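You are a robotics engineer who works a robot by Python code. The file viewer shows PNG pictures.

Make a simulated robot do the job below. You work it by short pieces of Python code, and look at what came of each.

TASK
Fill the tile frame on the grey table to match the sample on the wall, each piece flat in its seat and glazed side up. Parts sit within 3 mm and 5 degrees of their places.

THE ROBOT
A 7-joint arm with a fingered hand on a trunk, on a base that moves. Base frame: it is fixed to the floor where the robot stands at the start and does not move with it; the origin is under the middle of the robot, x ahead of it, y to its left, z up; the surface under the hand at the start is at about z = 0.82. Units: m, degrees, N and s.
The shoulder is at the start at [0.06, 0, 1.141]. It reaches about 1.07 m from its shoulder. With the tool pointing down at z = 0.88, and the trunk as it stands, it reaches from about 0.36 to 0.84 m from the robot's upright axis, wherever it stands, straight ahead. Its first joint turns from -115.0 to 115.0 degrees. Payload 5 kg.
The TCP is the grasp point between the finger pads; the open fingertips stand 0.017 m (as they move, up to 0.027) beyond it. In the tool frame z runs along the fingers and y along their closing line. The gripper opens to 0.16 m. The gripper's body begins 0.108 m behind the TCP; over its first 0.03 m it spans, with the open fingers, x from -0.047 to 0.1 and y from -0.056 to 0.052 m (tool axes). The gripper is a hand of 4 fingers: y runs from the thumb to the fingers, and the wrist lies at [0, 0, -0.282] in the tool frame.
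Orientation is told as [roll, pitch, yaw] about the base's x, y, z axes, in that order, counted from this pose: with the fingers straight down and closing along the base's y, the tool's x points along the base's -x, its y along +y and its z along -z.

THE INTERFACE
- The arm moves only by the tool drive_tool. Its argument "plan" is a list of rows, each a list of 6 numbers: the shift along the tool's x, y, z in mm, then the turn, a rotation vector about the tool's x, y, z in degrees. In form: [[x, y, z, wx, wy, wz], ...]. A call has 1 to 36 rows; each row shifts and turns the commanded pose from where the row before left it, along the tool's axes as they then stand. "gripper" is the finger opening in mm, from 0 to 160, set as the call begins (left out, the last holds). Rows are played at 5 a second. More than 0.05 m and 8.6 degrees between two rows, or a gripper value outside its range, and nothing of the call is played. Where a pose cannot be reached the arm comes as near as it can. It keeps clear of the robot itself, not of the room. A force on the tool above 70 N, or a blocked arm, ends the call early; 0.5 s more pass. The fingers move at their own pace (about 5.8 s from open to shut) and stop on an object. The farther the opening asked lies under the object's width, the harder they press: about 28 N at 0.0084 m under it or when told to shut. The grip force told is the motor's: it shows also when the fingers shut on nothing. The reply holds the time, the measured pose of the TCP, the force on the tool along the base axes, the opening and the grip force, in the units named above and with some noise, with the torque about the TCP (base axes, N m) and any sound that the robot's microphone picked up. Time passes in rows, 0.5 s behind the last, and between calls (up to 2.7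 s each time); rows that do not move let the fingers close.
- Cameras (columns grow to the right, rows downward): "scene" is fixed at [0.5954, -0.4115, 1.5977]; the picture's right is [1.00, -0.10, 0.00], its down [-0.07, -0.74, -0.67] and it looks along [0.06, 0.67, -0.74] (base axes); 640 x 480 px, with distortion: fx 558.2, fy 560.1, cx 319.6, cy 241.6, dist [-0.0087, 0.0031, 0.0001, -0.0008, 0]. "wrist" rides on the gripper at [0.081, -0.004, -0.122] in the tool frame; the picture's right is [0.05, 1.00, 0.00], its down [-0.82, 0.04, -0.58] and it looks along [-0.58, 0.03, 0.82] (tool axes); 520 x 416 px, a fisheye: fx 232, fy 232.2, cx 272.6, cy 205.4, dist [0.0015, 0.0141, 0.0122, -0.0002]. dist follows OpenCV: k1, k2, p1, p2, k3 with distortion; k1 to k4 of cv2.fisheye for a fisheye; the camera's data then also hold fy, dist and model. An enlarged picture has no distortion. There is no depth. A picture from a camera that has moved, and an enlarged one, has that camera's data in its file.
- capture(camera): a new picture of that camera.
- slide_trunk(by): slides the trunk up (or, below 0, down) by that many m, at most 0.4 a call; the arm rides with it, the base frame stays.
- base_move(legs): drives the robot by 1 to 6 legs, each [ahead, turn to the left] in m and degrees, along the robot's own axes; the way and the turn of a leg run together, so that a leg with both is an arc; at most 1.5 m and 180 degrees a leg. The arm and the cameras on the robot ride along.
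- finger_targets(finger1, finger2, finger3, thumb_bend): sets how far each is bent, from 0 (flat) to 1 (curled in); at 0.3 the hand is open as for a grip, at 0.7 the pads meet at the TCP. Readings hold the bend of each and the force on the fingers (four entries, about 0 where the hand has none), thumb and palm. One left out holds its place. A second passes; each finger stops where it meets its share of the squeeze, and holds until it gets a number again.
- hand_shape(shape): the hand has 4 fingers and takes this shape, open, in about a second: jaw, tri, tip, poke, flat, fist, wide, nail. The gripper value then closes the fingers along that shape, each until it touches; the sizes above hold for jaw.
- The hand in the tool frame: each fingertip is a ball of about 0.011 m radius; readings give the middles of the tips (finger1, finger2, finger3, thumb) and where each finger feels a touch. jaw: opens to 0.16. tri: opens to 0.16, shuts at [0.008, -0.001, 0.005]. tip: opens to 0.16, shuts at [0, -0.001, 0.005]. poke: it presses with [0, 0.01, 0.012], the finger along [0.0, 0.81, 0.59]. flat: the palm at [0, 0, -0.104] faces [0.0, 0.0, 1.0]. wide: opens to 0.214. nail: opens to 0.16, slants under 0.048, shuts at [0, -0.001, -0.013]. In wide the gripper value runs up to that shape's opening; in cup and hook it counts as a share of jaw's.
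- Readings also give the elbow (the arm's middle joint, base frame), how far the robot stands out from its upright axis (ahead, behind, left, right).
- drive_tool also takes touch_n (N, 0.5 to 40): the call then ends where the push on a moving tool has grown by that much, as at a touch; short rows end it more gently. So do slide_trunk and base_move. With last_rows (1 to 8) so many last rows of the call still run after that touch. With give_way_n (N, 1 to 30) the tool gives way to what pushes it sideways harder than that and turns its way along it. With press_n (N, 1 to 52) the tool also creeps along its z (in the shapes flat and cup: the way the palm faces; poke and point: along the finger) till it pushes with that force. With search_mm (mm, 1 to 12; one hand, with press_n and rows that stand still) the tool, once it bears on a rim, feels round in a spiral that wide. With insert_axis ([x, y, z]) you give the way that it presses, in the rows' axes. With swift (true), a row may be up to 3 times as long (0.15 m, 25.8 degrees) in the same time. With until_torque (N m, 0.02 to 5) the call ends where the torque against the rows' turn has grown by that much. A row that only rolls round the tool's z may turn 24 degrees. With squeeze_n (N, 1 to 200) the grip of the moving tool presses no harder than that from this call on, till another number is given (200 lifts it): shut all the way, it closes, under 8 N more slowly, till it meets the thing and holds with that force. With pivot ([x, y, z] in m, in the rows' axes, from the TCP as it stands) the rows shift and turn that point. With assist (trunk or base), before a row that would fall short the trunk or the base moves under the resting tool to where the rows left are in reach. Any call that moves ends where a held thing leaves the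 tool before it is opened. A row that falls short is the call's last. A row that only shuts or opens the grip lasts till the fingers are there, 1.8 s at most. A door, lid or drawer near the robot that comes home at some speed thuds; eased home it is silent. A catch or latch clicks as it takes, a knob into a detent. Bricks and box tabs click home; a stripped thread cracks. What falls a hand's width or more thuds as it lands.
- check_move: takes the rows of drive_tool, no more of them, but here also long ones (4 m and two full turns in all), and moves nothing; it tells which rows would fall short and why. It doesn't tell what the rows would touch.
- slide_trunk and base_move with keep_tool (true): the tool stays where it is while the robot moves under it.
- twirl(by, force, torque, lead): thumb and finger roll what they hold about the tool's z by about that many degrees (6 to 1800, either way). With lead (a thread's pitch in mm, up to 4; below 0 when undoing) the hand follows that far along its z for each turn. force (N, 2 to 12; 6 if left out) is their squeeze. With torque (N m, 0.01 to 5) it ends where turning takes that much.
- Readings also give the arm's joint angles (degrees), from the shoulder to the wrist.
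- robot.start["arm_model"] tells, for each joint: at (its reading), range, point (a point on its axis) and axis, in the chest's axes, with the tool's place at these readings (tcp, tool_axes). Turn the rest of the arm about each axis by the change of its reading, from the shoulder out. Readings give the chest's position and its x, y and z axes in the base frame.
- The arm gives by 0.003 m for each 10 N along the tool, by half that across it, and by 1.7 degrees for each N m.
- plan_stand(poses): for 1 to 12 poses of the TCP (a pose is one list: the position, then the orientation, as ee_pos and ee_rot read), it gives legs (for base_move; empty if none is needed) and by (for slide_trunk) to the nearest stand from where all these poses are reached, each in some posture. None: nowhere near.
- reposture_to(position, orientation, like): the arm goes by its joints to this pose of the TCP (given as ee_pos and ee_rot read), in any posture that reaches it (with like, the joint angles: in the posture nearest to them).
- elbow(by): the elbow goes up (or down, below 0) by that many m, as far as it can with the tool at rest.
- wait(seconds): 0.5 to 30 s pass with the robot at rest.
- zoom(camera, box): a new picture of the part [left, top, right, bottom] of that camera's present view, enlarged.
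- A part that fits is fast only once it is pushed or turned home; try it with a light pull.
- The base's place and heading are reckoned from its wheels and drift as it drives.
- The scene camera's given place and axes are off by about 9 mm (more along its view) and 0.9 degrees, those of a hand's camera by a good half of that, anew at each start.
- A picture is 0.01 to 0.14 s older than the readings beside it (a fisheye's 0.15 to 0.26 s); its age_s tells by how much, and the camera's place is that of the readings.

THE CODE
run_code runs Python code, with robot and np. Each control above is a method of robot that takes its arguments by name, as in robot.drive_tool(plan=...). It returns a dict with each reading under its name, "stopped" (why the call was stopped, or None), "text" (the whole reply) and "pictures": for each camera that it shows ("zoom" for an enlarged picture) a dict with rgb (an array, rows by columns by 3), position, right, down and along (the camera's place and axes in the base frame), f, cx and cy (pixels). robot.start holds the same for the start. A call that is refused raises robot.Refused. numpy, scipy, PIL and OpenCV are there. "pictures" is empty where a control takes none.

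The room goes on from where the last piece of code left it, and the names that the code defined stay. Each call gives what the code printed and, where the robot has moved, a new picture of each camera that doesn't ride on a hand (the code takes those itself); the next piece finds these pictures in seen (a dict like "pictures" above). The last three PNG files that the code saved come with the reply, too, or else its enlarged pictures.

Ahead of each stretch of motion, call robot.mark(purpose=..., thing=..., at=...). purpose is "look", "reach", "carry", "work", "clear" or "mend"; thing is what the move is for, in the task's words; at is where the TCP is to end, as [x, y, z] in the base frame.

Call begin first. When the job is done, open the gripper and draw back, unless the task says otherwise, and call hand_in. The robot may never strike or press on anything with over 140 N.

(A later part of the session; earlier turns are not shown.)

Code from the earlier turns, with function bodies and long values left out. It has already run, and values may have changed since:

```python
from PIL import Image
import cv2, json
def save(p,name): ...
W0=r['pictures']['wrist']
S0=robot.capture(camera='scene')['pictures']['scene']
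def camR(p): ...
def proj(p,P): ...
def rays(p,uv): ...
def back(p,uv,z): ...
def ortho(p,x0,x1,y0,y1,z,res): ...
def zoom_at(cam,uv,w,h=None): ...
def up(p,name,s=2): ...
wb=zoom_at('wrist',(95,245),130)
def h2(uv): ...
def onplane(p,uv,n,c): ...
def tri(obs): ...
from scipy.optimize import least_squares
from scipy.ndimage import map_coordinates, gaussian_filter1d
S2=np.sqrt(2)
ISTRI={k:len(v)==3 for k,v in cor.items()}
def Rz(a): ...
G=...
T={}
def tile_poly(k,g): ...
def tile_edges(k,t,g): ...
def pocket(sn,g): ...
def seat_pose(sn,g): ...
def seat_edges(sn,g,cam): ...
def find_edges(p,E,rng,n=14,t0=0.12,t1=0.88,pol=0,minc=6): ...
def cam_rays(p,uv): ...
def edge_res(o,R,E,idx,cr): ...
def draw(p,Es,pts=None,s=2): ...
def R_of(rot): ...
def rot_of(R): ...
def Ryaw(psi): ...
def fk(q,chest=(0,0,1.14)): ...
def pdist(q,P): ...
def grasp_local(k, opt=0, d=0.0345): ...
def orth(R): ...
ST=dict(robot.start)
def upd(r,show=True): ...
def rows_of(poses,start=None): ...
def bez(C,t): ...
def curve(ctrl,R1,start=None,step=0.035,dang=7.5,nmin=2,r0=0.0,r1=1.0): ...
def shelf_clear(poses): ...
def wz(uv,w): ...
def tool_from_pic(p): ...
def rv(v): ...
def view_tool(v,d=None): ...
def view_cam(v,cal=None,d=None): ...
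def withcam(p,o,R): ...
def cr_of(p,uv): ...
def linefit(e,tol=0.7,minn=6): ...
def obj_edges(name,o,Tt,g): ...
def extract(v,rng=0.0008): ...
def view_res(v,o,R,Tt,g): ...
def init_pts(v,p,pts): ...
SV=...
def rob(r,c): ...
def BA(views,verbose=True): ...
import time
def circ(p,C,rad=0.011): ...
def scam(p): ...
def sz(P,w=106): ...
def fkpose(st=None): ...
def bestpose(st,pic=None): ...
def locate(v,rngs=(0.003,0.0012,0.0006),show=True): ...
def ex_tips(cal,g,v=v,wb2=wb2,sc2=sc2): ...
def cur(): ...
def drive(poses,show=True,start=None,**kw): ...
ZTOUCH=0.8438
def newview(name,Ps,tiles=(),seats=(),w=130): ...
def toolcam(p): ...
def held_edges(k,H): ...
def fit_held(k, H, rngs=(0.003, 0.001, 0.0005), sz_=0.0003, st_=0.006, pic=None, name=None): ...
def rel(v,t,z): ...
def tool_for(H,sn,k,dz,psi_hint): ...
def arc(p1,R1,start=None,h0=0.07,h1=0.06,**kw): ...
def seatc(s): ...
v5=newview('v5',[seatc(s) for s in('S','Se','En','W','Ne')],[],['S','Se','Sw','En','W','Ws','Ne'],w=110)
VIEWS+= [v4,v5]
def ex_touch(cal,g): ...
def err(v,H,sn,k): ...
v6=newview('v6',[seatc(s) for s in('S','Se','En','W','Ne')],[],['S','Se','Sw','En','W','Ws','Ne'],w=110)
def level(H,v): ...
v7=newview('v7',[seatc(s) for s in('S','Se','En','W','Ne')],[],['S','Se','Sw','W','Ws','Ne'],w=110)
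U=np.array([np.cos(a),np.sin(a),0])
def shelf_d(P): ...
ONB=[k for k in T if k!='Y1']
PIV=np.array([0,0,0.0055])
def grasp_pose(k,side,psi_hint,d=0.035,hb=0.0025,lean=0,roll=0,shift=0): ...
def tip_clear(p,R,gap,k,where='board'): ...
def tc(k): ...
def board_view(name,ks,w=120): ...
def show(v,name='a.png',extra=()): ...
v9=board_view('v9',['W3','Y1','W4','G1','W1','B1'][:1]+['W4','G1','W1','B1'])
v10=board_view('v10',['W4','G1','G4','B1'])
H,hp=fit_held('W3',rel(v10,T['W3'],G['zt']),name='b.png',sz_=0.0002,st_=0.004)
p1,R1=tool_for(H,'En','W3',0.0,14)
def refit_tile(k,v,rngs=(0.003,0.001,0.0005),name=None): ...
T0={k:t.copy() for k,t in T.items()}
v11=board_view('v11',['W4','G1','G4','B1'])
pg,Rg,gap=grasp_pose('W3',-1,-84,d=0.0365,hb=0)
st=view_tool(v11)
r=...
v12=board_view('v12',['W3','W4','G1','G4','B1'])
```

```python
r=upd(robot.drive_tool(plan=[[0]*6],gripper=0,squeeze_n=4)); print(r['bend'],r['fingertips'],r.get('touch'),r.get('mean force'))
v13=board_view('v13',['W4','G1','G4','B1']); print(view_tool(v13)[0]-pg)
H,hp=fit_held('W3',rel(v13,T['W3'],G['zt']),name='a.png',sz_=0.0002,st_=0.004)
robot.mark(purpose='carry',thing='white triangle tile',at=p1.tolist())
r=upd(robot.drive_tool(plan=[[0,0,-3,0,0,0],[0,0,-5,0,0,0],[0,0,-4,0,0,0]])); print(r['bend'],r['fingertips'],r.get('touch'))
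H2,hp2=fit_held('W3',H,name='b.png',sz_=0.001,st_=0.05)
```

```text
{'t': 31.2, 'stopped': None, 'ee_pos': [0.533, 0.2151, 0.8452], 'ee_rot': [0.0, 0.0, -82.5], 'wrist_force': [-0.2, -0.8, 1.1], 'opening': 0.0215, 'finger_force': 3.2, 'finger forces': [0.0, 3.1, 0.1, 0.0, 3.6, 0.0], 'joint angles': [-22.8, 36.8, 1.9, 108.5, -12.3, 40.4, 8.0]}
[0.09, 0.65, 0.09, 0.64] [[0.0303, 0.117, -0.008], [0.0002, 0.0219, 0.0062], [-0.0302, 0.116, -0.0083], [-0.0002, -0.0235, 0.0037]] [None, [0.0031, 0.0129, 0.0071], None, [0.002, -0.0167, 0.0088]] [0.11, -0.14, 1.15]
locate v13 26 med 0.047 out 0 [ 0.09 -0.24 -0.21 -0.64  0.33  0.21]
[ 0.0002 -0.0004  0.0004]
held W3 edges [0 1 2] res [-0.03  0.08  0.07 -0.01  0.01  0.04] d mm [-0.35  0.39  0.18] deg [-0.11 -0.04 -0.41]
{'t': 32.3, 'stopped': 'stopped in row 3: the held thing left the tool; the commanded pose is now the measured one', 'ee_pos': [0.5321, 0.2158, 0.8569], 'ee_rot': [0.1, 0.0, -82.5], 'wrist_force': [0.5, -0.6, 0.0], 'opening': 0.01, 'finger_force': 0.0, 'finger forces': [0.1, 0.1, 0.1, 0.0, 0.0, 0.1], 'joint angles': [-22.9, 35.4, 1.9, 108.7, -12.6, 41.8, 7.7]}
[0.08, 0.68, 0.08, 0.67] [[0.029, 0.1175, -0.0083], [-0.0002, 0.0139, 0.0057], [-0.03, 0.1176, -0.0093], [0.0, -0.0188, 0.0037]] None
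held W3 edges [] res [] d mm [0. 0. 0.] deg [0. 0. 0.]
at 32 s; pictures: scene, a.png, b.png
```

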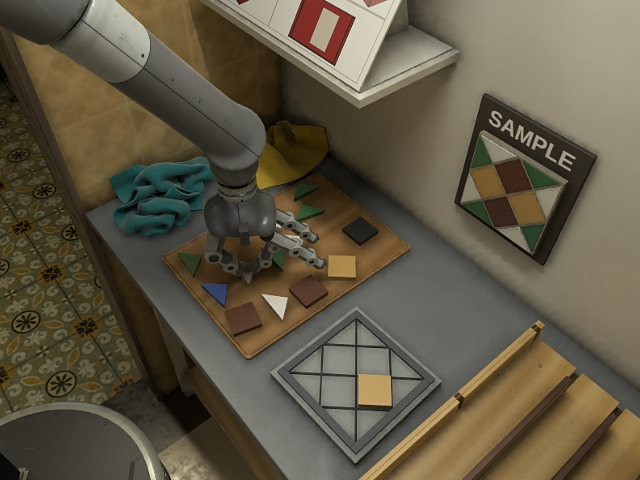

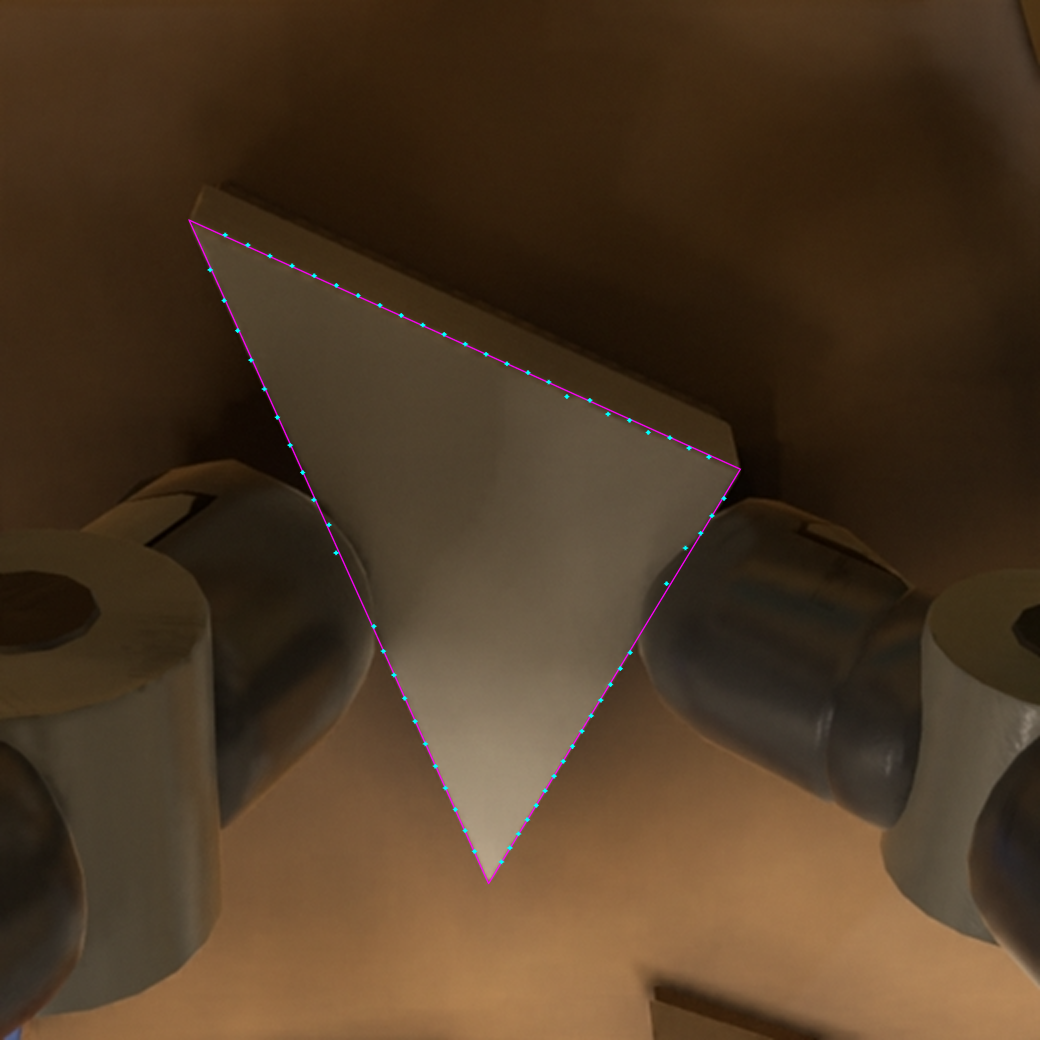

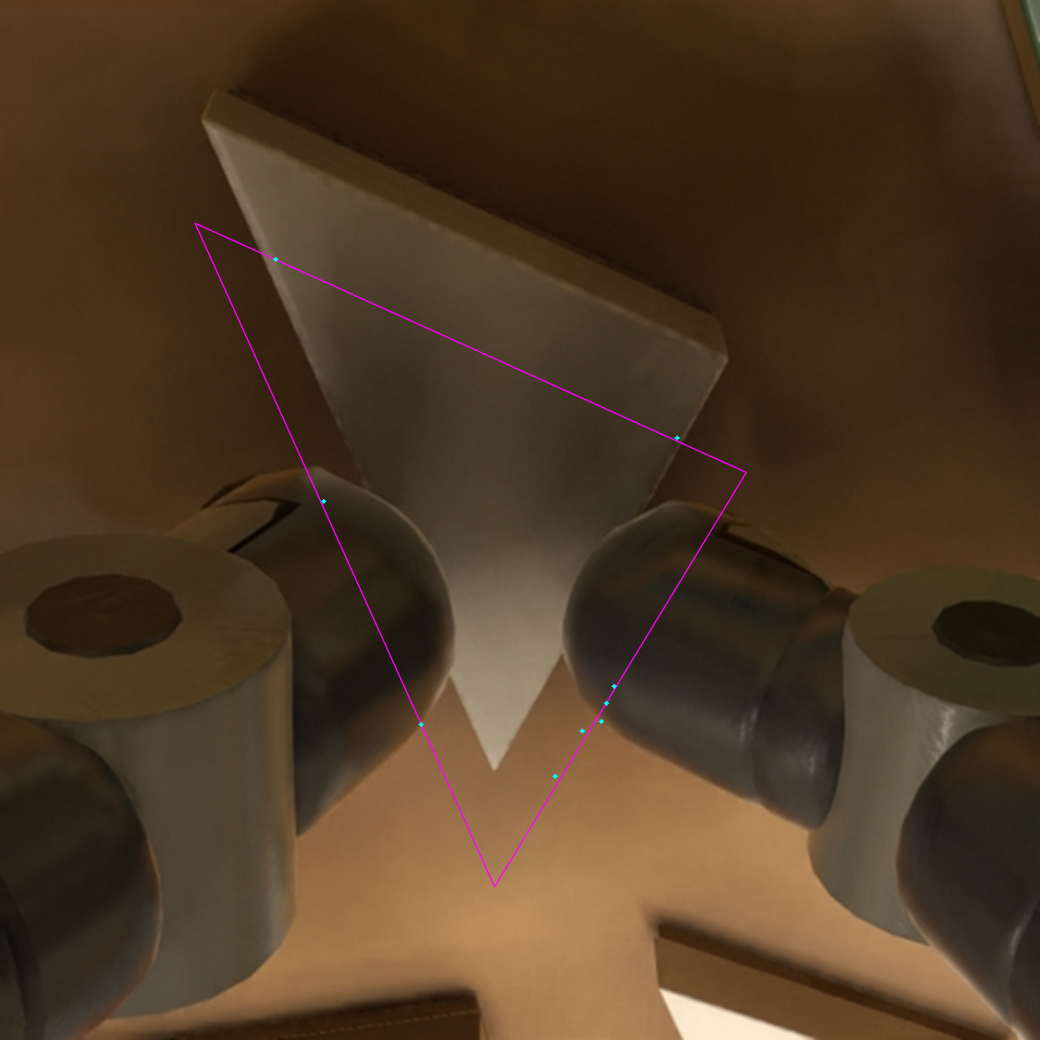

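```python
v14=board_view('v14',['W4','G1','G4','B1','W2'])
v12['obs']=[o for o in v12['obs'] if o[0]!='W3']
Tnow={k:t.copy() for k,t in T.items()}; T.update({k:t.copy() for k,t in T0.items()})
VIEWS+=[v6,v7,v11,v12,v14]; t=time.time(); BA([SV]+VIEWS); print(time.time()-t)
T0={k:t.copy() for k,t in T.items()}
T['W3']=Tnow['W3']+[-0.0005,0.005,0]; refit_tile('W3',v14,name='a.png'); print(T['W3']-T0['W3'])
def grasp_pose(k,psi_hint,hb=0.0005,lean=0,roll=0,shift=0):
    if ISTRI[k]: r=G['r']; c=np.array([r*(S2-1)/2,0]); gap=r*(1+S2); per=180
    else: c=np.zeros(2); gap=2*G['s']; per=90
    psi=np.degrees(T[k][2])-90; psi=psi_hint+(psi-psi_hint+per/2)%per-per/2
    R=Ryaw(psi)@rv([np.radians(roll),0,0])@rv([0,np.radians(lean),0]); c=Rz(T[k][2])[:2,:2]@c+T[k][:2]
    return np.array([*c,ZTOUCH+hb-PIV[2]])-R@PIV+Ryaw(psi)@[0,shift,0],R,gap
for k in ['W3','W1','W2','W4','G1','G2','G3','G4']:
    for o in(0,180):
        pg,Rg,gap=grasp_pose(k,np.degrees(T[k][2])-90+o); print(k,round(rot_of(Rg)[2]),round(pg@U,3),tip_clear(pg,Rg,0.037,k))
```

```text
locate v14 32 med 0.053 out 1 [ 0.32  0.39  0.07 -0.21 -1.36  1.66]
scene [  3.4665  -7.6277  15.7314  -1.8986 -14.8597  16.9559] mount [-2.5182 -1.5068 -5.9281  0.885   3.7922  9.6447] sd [0.3402 0.3437 0.9307 0.6775 0.5912 1.1256]
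{'r': (13.58, 0.02), 's': (24.68, 0.03), 'zt': (836.95, 0.93), 'fx': (700.05, 0.4), 'fy': (-0.22, 0.39), 'fz': (835.15, 1.0), 'fa': (658.35, 1.08), 'L': (75.88, 0.09), 'Lr': (74.74, 0.1), 'w': (2.92, 0.02), 'h': (2.38, 0.07), 'hr': (4.97, 0.18)}
scene 298 0.024 [0. 0. 0. 0. 0. 0.]
start 110 0.084 [ 0.22 -0.09 -0.26 -0.29 -0.45 -0.36]
v1 138 0.048 [ 0.   -0.16  0.12  0.25  0.59 -1.19]
v2 60 0.059 [-0.05  0.53  0.5   0.26  0.05  1.35]
v3 62 0.053 [ 0.    0.1   0.1  -0.22 -1.08 -0.02]
v4 44 0.067 [-0.12 -0.58 -0.2  -0.96  0.02 -0.88]
v5 54 0.016 [-0.13  0.    0.3  -0.16  2.08  0.05]
v9 30 0.05 [-0.31 -0.1  -0.68 -0.48  0.24 -0.48]
v6 54 0.029 [-0.09  0.06 -0.01  0.33  0.34 -0.84]
v7 42 0.019 [ 0.13  0.23 -0.19 -0.59 -0.42  1.05]
v11 26 0.038 [ 0.43 -0.01  0.34  0.1  -0.92 -1.32]
v12 24 0.064 [-0.14 -0.25 -0.25 -0.14  0.21  0.54]
v14 32 0.05 [ 0.15  0.36  0.12  0.26 -0.88  1.51]
9.688886165618896
held W3 edges [2] res [ 0. -0.] d mm [-1.74  1.7  -0.  ] deg [0.   0.   0.69]
[-0.0045  0.0086  0.02  ]
W3 -59 0.567 {'f2': (6.0, 'G4'), 'th': (7.6, 'BL'), 'f1': (12.2, 'W2'), 'f3': (15.3, 'W2'), 'f1s': (-6.5, 'W2'), 'f3s': (-5.2, 'W2')}
W3 121 0.567 {'f2': (11.0, 'BL'), 'th': (2.3, 'G4'), 'f1': (33.5, 'BL'), 'f3': (26.5, 'G1'), 'f1s': (10.1, 'BL'), 'f3s': (4.2, 'G1')}
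W1 116 0.662 {'f2': (45.7, 'W2'), 'th': (18.9, 'G3'), 'f1': (20.0, 'G1'), 'f3': (45.6, 'G1'), 'f1s': (15.9, 'W3'), 'f3s': (55.4, 'G1')}
W1 -64 0.662 {'f2': (22.0, 'G3'), 'th': (45.0, 'W2'), 'f1': (7.4, 'G2'), 'f3': (8.5, 'G3'), 'f1s': (-6.7, 'G2'), 'f3s': (-6.7, 'G3')}
W2 -55 0.676 {'f2': (31.5, 'G3'), 'th': (-8.5, 'G4'), 'f1': (21.2, 'G3'), 'f3': (7.3, 'K'), 'f1s': (-3.2, 'G3'), 'f3s': (-6.7, 'K')}
W2 125 0.676 {'f2': (-6.4, 'G4'), 'th': (29.2, 'G3'), 'f1': (8.3, 'W3'), 'f3': (7.3, 'W3'), 'f1s': (8.1, 'W3'), 'f3s': (2.2, 'W3')}
W4 -58 0.567 {'f2': (-9.4, 'B2'), 'th': (-0.4, 'B1'), 'f1': (7.9, 'Y2'), 'f3': (9.5, 'Y2'), 'f1s': (9.2, 'Y2'), 'f3s': (7.5, 'B2')}
W4 122 0.567 {'f2': (3.2, 'B1'), 'th': (-9.7, 'B2'), 'f1': (25.2, 'B1'), 'f3': (24.7, 'B1'), 'f1s': (9.9, 'B1'), 'f3s': (0.7, 'B1')}
G1 -59 0.5 {'f2': (36.5, 'W3'), 'th': (47.1, 'BL'), 'f1': (25.3, 'W1'), 'f3': (13.0, 'G4'), 'f1s': (37.5, 'W1'), 'f3s': (10.9, 'G4')}
G1 121 0.5 {'f2': (48.5, 'BL'), 'th': (33.5, 'W3'), 'f1': (98.7, 'BL'), 'f3': (126.4, 'BL'), 'f1s': (77.9, 'BL'), 'f3s': (110.4, 'BL')}
G2 32 0.773 {'f2': (64.7, 'G3'), 'th': (15.0, 'G3'), 'f1': (127.9, 'W1'), 'f3': (160.1, 'G3'), 'f1s': (108.9, 'W1'), 'f3s': (140.4, 'G3')}
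G2 -148 0.773 {'f2': (18.0, 'G3'), 'th': (64.7, 'G3'), 'f1': (12.4, 'K'), 'f3': (25.7, 'K'), 'f1s': (23.2, 'K'), 'f3s': (14.3, 'G3')}
G3 22 0.74 {'f2': (0.9, 'G2'), 'th': (34.0, 'W2'), 'f1': (54.6, 'G2'), 'f3': (36.2, 'G2'), 'f1s': (40.0, 'G2'), 'f3s': (14.2, 'G2')}
G3 -158 0.74 {'f2': (37.2, 'W2'), 'th': (-2.6, 'G2'), 'f1': (16.4, 'K'), 'f3': (12.3, 'Y2'), 'f1s': (4.5, 'K'), 'f3s': (14.2, 'W2')}
G4 -55 0.629 {'f2': (-9.5, 'W2'), 'th': (4.0, 'W3'), 'f1': (9.2, 'G3'), 'f3': (11.7, 'K'), 'f1s': (2.2, 'G3'), 'f3s': (22.2, 'K')}
G4 125 0.629 {'f2': (7.6, 'W3'), 'th': (-9.7, 'W2'), 'f1': (11.3, 'BL'), 'f3': (14.0, 'BL'), 'f1s': (8.6, 'W3'), 'f3s': (11.0, 'W3')}
at 32 s; pictures: a.png
```

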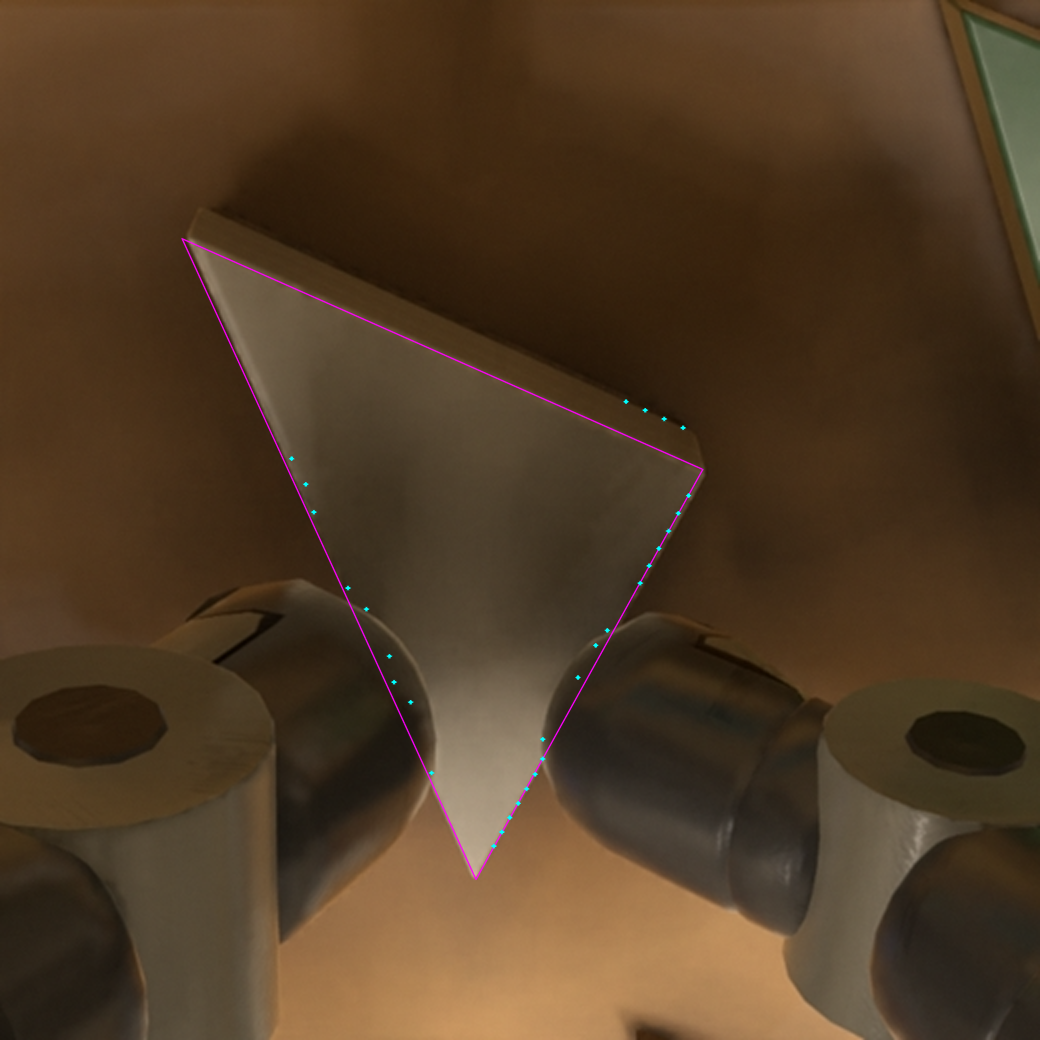

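```python
def line_search(p,E,rng,t0=0.06,t1=0.94,n=60,mask=None,sig=1.0,nice=None):
    # whole-line search: offsets at both ends that give the strongest colour step
    img=np.log(np.asarray(p['rgb']).astype(np.float32)+20); Hh,Wd=img.shape[:2]; out=[]; sc=[]
    for i,(A,B) in enumerate(E):
        a,b=proj(p,[A+t0*(B-A),A+t1*(B-A)]); Ln=np.linalg.norm(b-a); d=(b-a)/Ln; nn=np.array([-d[1],d[0]])
        R_=max(rng*p['f']/(((A+B)/2-p['position'])@p['along']),1.5); K=int(R_*4); ss=np.arange(-K-16,K+17)*0.25
        ts=np.linspace(0,1,n); q=a+ts[:,None]*(b-a); ok=(q.min(1)>R_+5)&(q[:,0]<Wd-R_-6)&(q[:,1]<Hh-R_-6)
        if mask is not None: ok&=mask(q)
        if ok.sum()<n*0.25: continue
        ts=ts[ok]; q=q[ok]; hw=np.linspace(-0.5,0.5,5)*Ln/n
        pts=(q[:,None,None]+ss[None,:,None,None]*nn+hw[None,None,:,None]*d).reshape(len(q),-1,2).astype(np.float32)
        pr=cv2.remap(img,pts[...,0],pts[...,1],cv2.INTER_LINEAR).reshape(len(q),len(ss),5,3).mean(2)
        gr=gaussian_filter1d(gaussian_filter1d(pr,sig*4,axis=1,order=1),1.5,axis=0)*4
        lum=gr.mean(2,keepdims=True); m=np.sqrt(np.sqrt(lum[...,0]**2+3*((gr-lum)**2).sum(2)))
        j=np.arange(-K,K+1); J0,J1=np.meshgrid(j,j,indexing='ij'); u=(ts-ts[0])/(ts[-1]-ts[0])
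        pos=J0[...,None]*(1-u)+J1[...,None]*u+K+16; i0=np.floor(pos).astype(int); fr=pos-i0; ar=np.arange(len(q))
        S=(m[ar,i0]*(1-fr)+m[ar,i0+1]*fr).mean(-1); k0,k1=np.unravel_index(S.argmax(),S.shape)
        e0=q[0]+j[k0]*0.25*nn; e1=q[-1]+j[k1]*0.25*nn
        out+=[(i,*(e0+0.2*(e1-e0))),(i,*(e0+0.8*(e1-e0)))]; sc.append(round(float(S.max()**2),3))
    return np.array(out).reshape(-1,3),sc
def tipmask(p,tips):
    C=[np.array(tips[1]),np.array(tips[3])]; rad=[0.0105,0.0125]
    def m(q):
        d=rays(p,q); ok=np.ones(len(q),bool)
        for c,r_ in zip(C,rad): ok&=np.linalg.norm(np.cross(d,c-p['position']),axis=1)>r_
        return ok
    return m
def fit_held(k,H,rngs=(0.002,0.0006),sz_=0.0002,st_=0.004,pic=None,name=None):
    if pic is None: pic={**wz(proj(toolcam(W0),H[0])[0],130),'tips':ST['fingertips']}
    p=toolcam(pic); x=np.zeros(6); mk=lambda x:(H[0]+H[1]@x[:3],H[1]@rv(x[3:]))
    for rng in rngs:
        e,sc=line_search(p,held_edges(k,mk(x)),rng,mask=tipmask(p,p.get('tips',ST['fingertips']))); idx=e[:,0].astype(int); cr=cr_of(p,e[:,1:])
        f=lambda x: np.r_[edge_res(p['position'],camR(p),held_edges(k,mk(x)),idx,cr)/0.08,x/[0.004,0.004,sz_,st_,st_,0.1]]
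        s=least_squares(f,x,x_scale=1e-3); x=s.x
    print('held',k,'step',sc,'res',np.round(s.fun[:-6]*0.08,2),'d mm',np.round(x[:3]*1000,2),'deg',np.round(np.degrees(x[3:]),2))
    if name: Image.fromarray(draw(p,[held_edges(k,mk(x))],e)).save(name)
    return mk(x),p
refit_tile('W3',v14,rngs=(0.0015,0.0006),name='a.png'); print(T['W3'],T['W3']-T0['W3'])
pg,Rg,gap=grasp_pose('W3',-60); print(pg,rot_of(Rg),tip_clear(pg,Rg,0.037,'W3'))
```

```text
held W3 step [0.125, 0.193, 0.164] res [0.11 0.09 0.15 0.12 0.05 0.14] d mm [ 0.17 -0.05  0.09] deg [-0.05  0.02 -0.54]
[0.5295 0.226  0.5253] [-0.0043  0.0086  0.0105]
[0.5319 0.2274 0.8443] [  0.       0.     -59.9048] {'f2': (5.8, 'G4'), 'th': (7.9, 'BL'), 'f1': (11.8, 'W2'), 'f3': (15.8, 'W2'), 'f1s': (-6.6, 'W2'), 'f3s': (-4.8, 'W2')}
at 32 s; pictures: a.png
```

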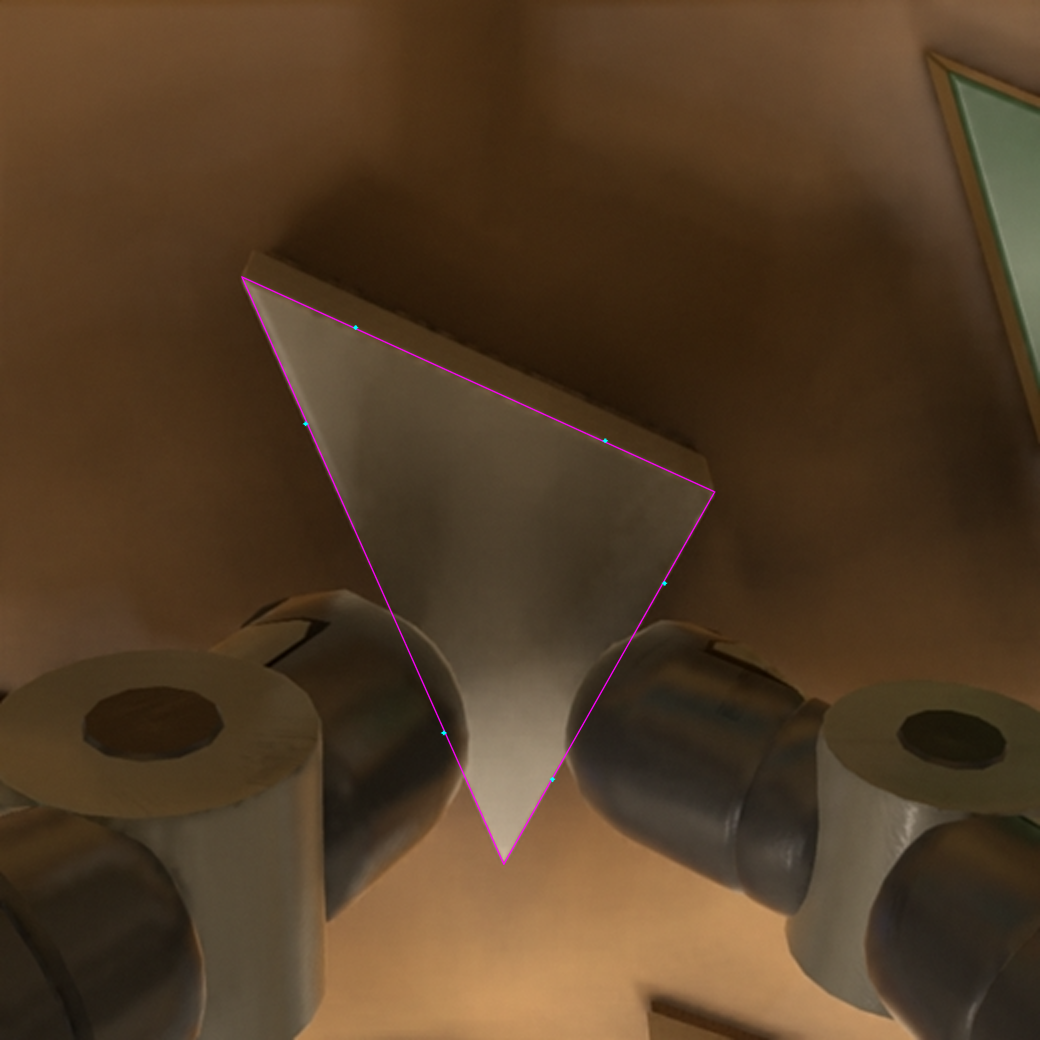

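```python
robot.mark(purpose='mend',thing='white triangle tile',at=pg.tolist())
st=view_tool(v14); ps=curve([st[0]+[0,0,0.006],pg+[0,0,0.02],pg+[0,0,0.016]],Rg,st,nmin=6)+[(pg+[0,0,z],Rg) for z in(0.011,0.006,0.002,0)]
r=drive(ps,start=st,gripper=36,squeeze_n=200); print(r['bend'],r['fingertips'],r.get('touch'))
v15=board_view('v15',['W3','W4','G1','W1','B1']); p,R=view_tool(v15); print('off tool mm',(p-pg)@Rg*1000,rot_of(R)); show(v15)
```

```text
{'t': 34.9, 'stopped': None, 'ee_pos': [0.5315, 0.2289, 0.8453], 'ee_rot': [0.0, 0.0, -60.0], 'wrist_force': [-0.4, 0.1, 0.7], 'opening': 0.0357, 'finger_force': 0.1, 'finger forces': [0.0, 0.1, 0.1, 0.0, 0.7, 0.0], 'joint angles': [-20.1, 37.4, 7.0, 107.6, -18.0, 41.1, -8.8]}
[0.01, 0.61, 0.02, 0.61] [[0.0299, 0.1248, -0.0143], [0.0006, 0.028, 0.0064], [-0.0298, 0.1244, -0.0148], [-0.0002, -0.0311, 0.0032]] [None, None, None, [0.0011, -0.0351, 0.0184]]
locate v15 32 med 0.041 out 1 [ 0.3  -0.04 -0.07 -0.89  0.68  1.82]
off tool mm [ 0.4071  0.3886 -0.2379] [ -0.025   -0.0489 -60.0086]
at 35 s; pictures: scene, a.png
```

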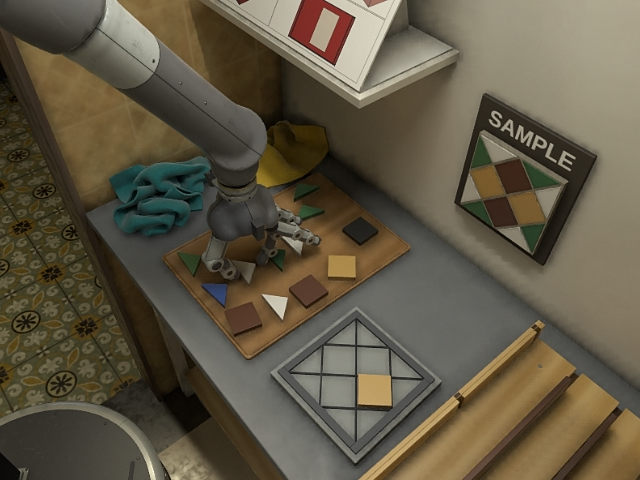

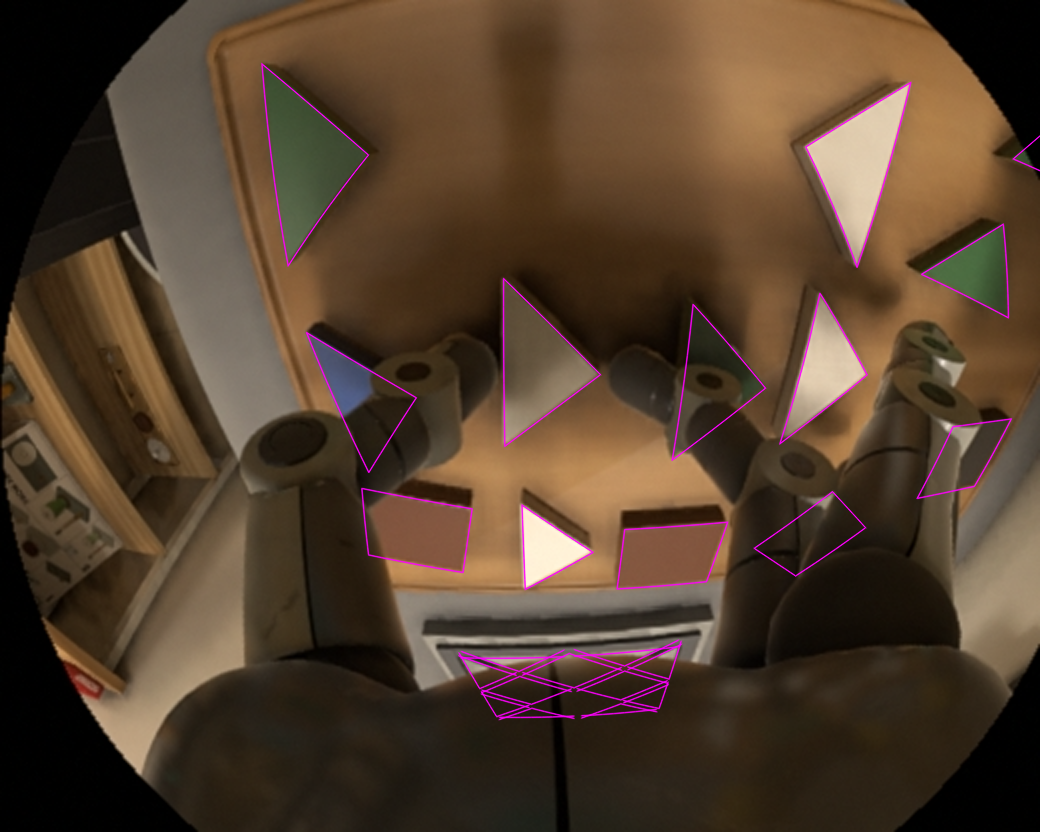

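```python
r=upd(robot.drive_tool(plan=[[-0.4,0,0,0,0,0],[0]*6],gripper=26.5)); print(r['bend'],r['fingertips'],r.get('touch'),r.get('mean force'))
v16=board_view('v16',['W4','G1','W1','B1']); print(view_tool(v16)[0]-pg)
H,hp=fit_held('W3',rel(v16,T['W3'],G['zt']),name='a.png'); print(H[0], held_edges('W3',H)[0,0])
```

```text
{'t': 36.2, 'stopped': None, 'ee_pos': [0.5318, 0.2291, 0.8455], 'ee_rot': [0.1, 0.0, -60.0], 'wrist_force': [0.9, 0.8, 2.0], 'opening': 0.0308, 'finger_force': 15.1, 'finger forces': [1.3, 13.3, 0.2, 0.0, 12.2, 0.1], 'joint angles': [-20.1, 37.4, 7.0, 107.6, -18.0, 41.0, -8.8]}
[0.19, 0.64, 0.2, 0.62] [[0.0303, 0.1054, 0.0006], [0.0001, 0.0227, 0.0052], [-0.0299, 0.1031, 0.0012], [-0.0001, -0.0277, 0.0032]] [[0.0254, 0.1007, 0.0089], [-0.0002, 0.016, 0.0067], None, [0.0001, -0.0166, 0.0075]] None
locate v16 24 med 0.033 out 0 [ 0.05  0.28  0.32  0.99 -1.36  0.83]
[0.0007 0.0009 0.0008]
held W3 step [0.124, 0.187, 0.186] res [0.05 0.18 0.24 0.06 0.02 0.22] d mm [ 0.33 -0.42  0.48] deg [-0.32 -0.14 -0.33]
[-0.0009 -0.0036  0.0077] [-0.0009  0.0156  0.0077]
at 37 s; pictures: scene, a.png
```

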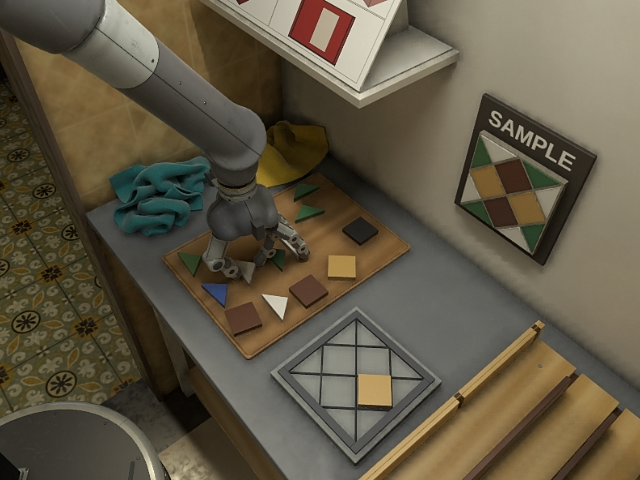

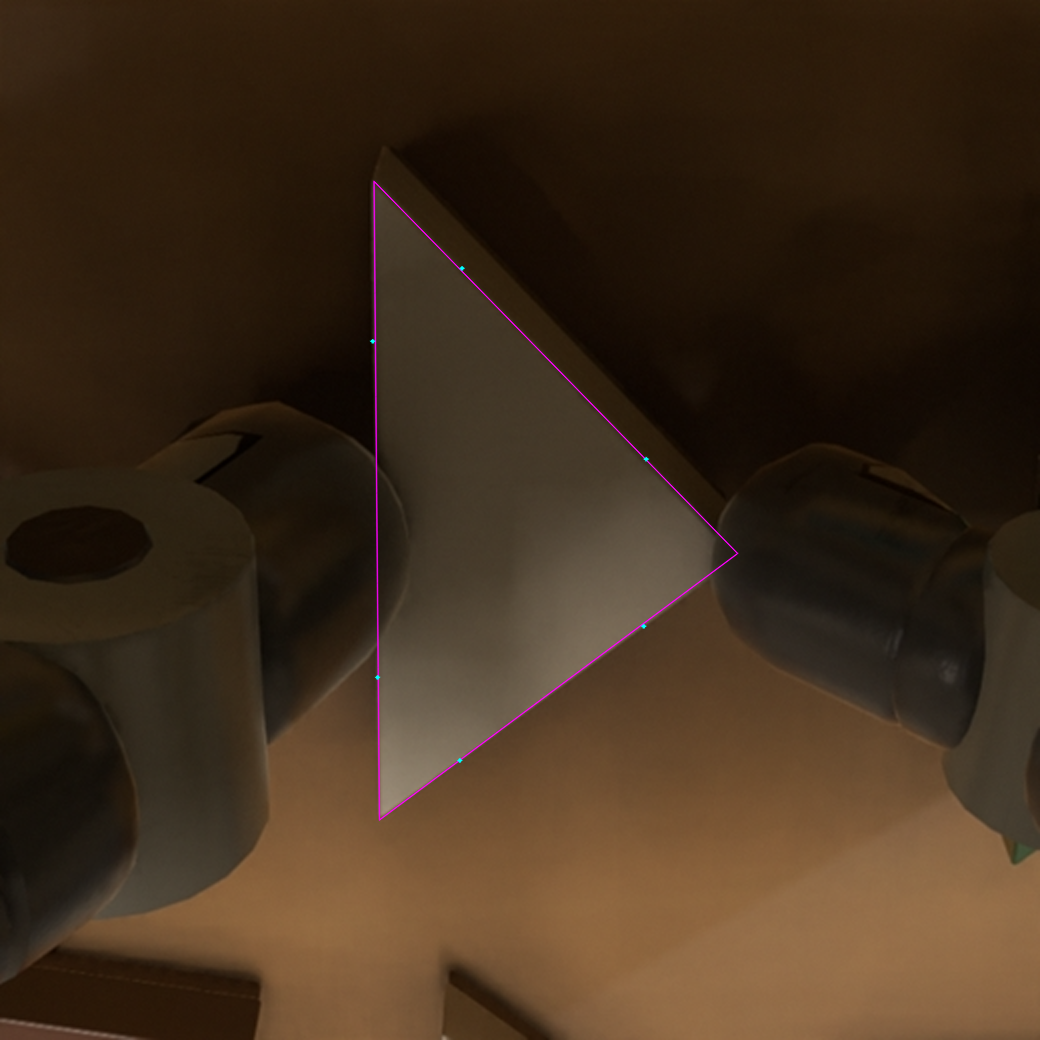

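```python
p1,R1=tool_for(H,'En','W3',0.0,37)
robot.mark(purpose='carry',thing='white triangle tile',at=p1.tolist())
r=upd(robot.drive_tool(plan=[[0,0,-6,0,0,0],[0,0,-10,0,0,0],[0,0,-6,0,0,0]],squeeze_n=4)); print(r['bend'],r['fingertips'],r.get('touch'))
H2,hp2=fit_held('W3',H,name='b.png',sz_=0.0003,st_=0.03)
v17=board_view('v17',['W4','G1','W1','B1']); show(v17)
```

```text
{'t': 37.6, 'stopped': None, 'ee_pos': [0.532, 0.2265, 0.8674], 'ee_rot': [0.1, 0.0, -60.0], 'wrist_force': [-0.1, -0.2, -0.1], 'opening': 0.0296, 'finger_force': 4.6, 'finger forces': [0.1, 3.2, 0.1, 0.1, 2.9, 0.0], 'joint angles': [-19.8, 34.9, 7.3, 107.9, -18.3, 43.7, -10.0]}
[0.25, 0.63, 0.24, 0.63] [[0.0306, 0.0981, 0.0035], [0.0, 0.0258, 0.006], [-0.0297, 0.098, 0.0026], [-0.0004, -0.0266, 0.0046]] [None, [-0.0006, 0.0162, 0.0081], None, [-0.0002, -0.0171, 0.0088]]
held W3 step [0.095, 0.138, 0.136] res [-0.02  0.03  0.04 -0.02 -0.01  0.03] d mm [0.12 0.74 0.08] deg [-0.42 -2.23  0.25]
locate v17 22 med 0.047 out 0 [ 0.12  0.76  0.11  1.25 -0.96 -0.6 ]
at 38 s; pictures: scene, b.png, a.png
```

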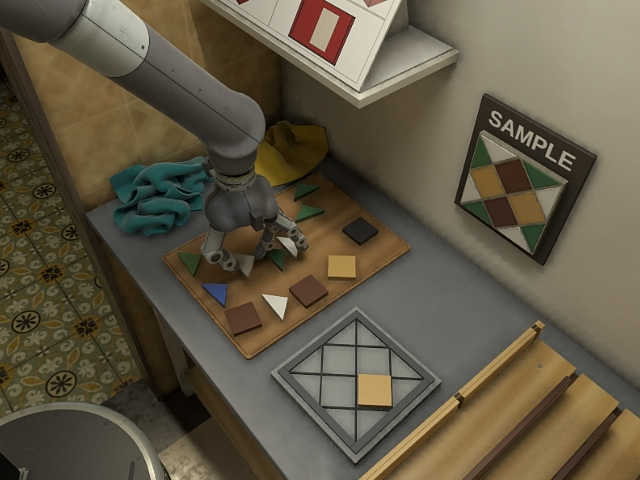

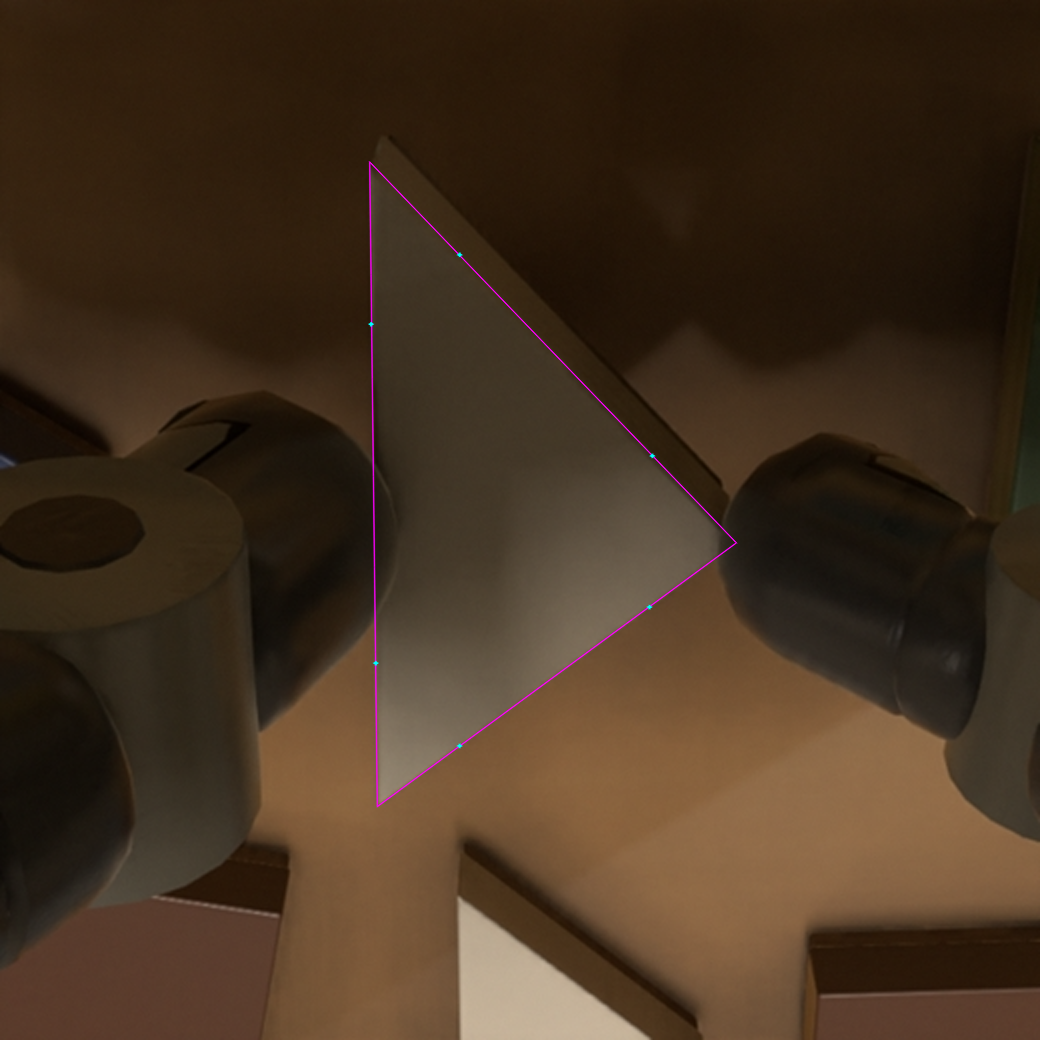

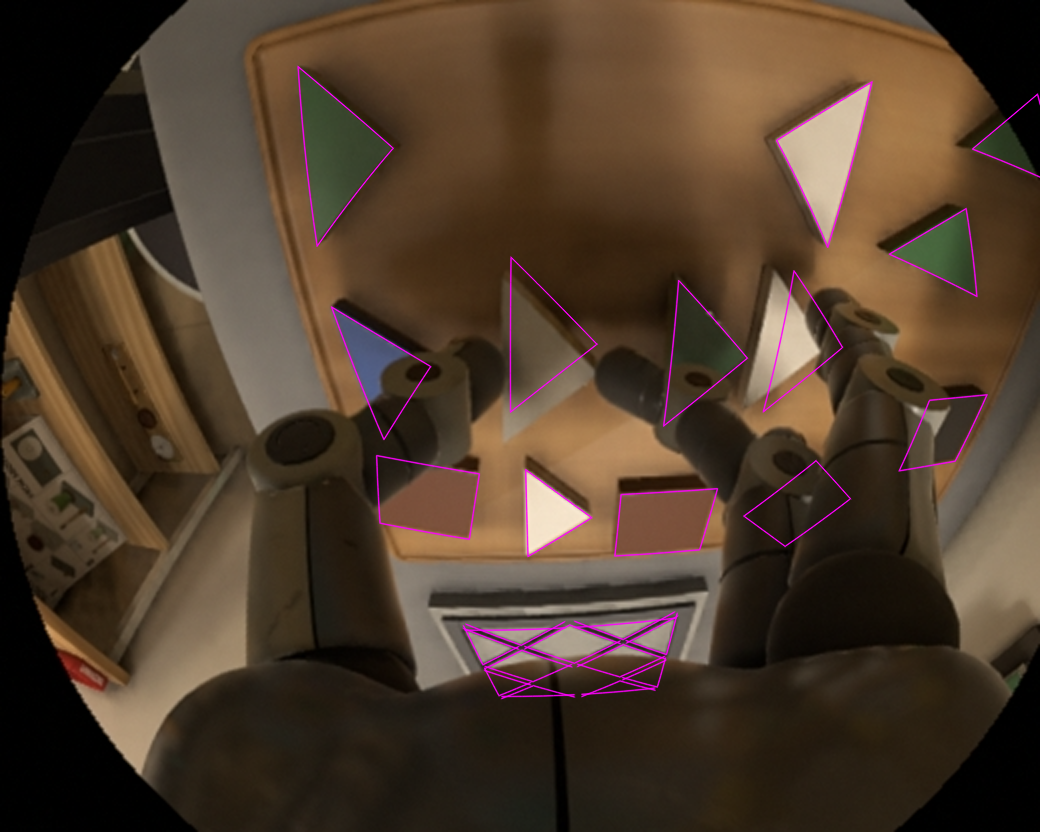

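```python
ONB.remove('W3')
pc5=withcam(v5['full'],*view_cam(v5)); S0c=scam(S0); wbc=withcam(wb,*view_cam(VIEWS[0]))
A1=tri([(pc5,h2([98,268])),(wbc,h2([462,391]))]); A2=tri([(pc5,h2([503,600])),(S0c,[457,394])]); A3=tri([(pc5,h2([187,229])),(wbc,h2([547,333]))]); print(A1,A2,A3)
Rf=Rz(G['fa']); fo=np.array([G['fx'],G['fy'],0]); print([(a[0]-fo)@Rf for a in(A1,A2,A3)])
Hh,_=fit_held('W3',(H[0]+[0,0,0.001],H[1]),pic=hp2,sz_=0.0004,st_=0.01)
p1,R1=tool_for((Hh[0],H[1]),'En','W3',0.012,37); print(p1,rot_of(R1),(p1-fo)@Rf)
# thumb joints in the tool frame
v2_=VIEWS[2]; pw=withcam(v2_['full'],*view_cam(v2_)); p_,R_=view_tool(v2_)
for uv,xx in(((265,443),0.016),((373,373),0.0145)):
    print(onplane(toolcam(W0),h2([uv]),np.array([1.,0,0]),xx))
for uv,xx in(((300,441),0.016),((424,372),0.0145),((700,379),0.012),((793,463),0.0135)):
    print(onplane(toolcam(W0),h2([uv]),np.array([1.,0,0]),xx))
st=view_tool(v17); ps=arc(p1,R1,st,h0=0.04,h1=0.045); print(len(ps),shelf_clear(ps),robot.check_move(plan=rows_of(ps,st))['text'])
```

```text
(array([ 0.654 , -0.186 ,  0.8744]), [0.0006, 0.0006]) (array([ 0.8368, -0.0604,  0.8734]), [0.001, 0.001]) (array([ 0.6549, -0.1865,  0.82  ]), [0.0003, 0.0003])
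[array([-0.1501, -0.1188,  0.8744]), array([ 0.0714, -0.1312,  0.8734]), array([-0.1497, -0.1198,  0.82  ])]
held W3 step [0.095, 0.138, 0.135] res [-0.    0.08  0.13 -0.02 -0.04  0.13] d mm [0.17 0.42 0.7 ] deg [-0.32 -0.71  0.04]
[ 0.7646 -0.0223  0.8669] [ 0.0762  0.2928 37.9374] [ 0.0375 -0.0569  0.8669]
[[ 0.016  -0.0677 -0.0556]]
[[ 0.0145 -0.0512 -0.0212]]
[[ 0.016  -0.0587 -0.0541]]
[[ 0.0145 -0.0365 -0.02  ]]
[[ 0.012   0.0431 -0.0135]]
[[ 0.0135  0.0563 -0.0531]]
20 0.11936816174661902 every row is in reach
fingertips at the last pose, as now bent (base frame): [[0.681, 0.037, 0.865], [0.75, -0.002, 0.861], [0.729, 0.074, 0.864], [0.782, -0.043, 0.863]]
at 38 s; pictures: scene
```

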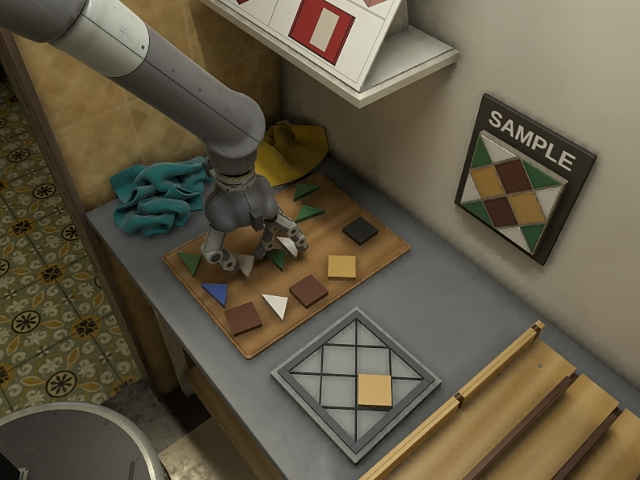

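```python
p1,R1=tool_for((Hh[0],H[1]),'En','W3',0.013,37); ps=arc(p1,R1,st,h0=0.035,h1=0.04)
r=drive(ps,start=st); print(r['bend'],r['fingertips'],r.get('touch'))
def frame_view(name,seats,w=100):
    v=newview(name,[seatc(s) for s in seats],[],seats,w=w); locate(v,(0.002,0.001,0.0006)); return v
v18=frame_view('v18',['S','Se','Es','Sw','Ne','Ws']); show(v18)
H3,hp3=fit_held('W3',(Hh[0],H[1]),name='b.png',sz_=0.0004,st_=0.02); err(v18,H3,'En','W3')
def scene_held(v,k,H,name='c.png'):
    p,R=view_tool(v); Hw=(p+R@H[0],R@H[1]); pc=scam(sz(Hw[0],90)); Image.fromarray(draw(pc,[held_edges(k,Hw)])).save(name); return pc
sp3=scene_held(v18,'W3',H3)
```

```text
{'t': 39.7, 'stopped': 'stopped in row 9: the held thing left the tool; the commanded pose is now the measured one', 'ee_pos': [0.6246, 0.1284, 0.9001], 'ee_rot': [0.1, 0.6, -21.6], 'wrist_force': [0.5, -0.7, 0.3], 'opening': 0.0271, 'finger_force': 0.1, 'finger forces': [0.1, 0.0, 0.0, 0.0, 0.1, 0.1], 'joint angles': [-1.3, 38.6, 15.4, 95.6, -27.4, 56.0, -61.2]}
[0.08, 0.64, 0.08, 0.63] [[0.0309, 0.1168, -0.0079], [-0.0001, 0.0222, 0.0051], [-0.0302, 0.1169, -0.0088], [-0.0006, -0.0248, 0.0035]] None
locate v18 2 med 0.345 out 1 [-0.03 -0.22  0.14 -0.29 -0.27 -0.46]
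held W3 step [0.009, 0.014, 0.01] res [-0.38  0.31  0.11 -0.19  0.1  -0.14] d mm [-0.53 -1.9  -0.34] deg [-3.25 -4.24  2.84]
tile vs seat: xy mm [-140.91  148.94] height 46.39 yaw -56.72 tilt [-4.22 -2.82] clear 0.8
at 40 s; pictures: scene, a.png, b.png, c.png
```

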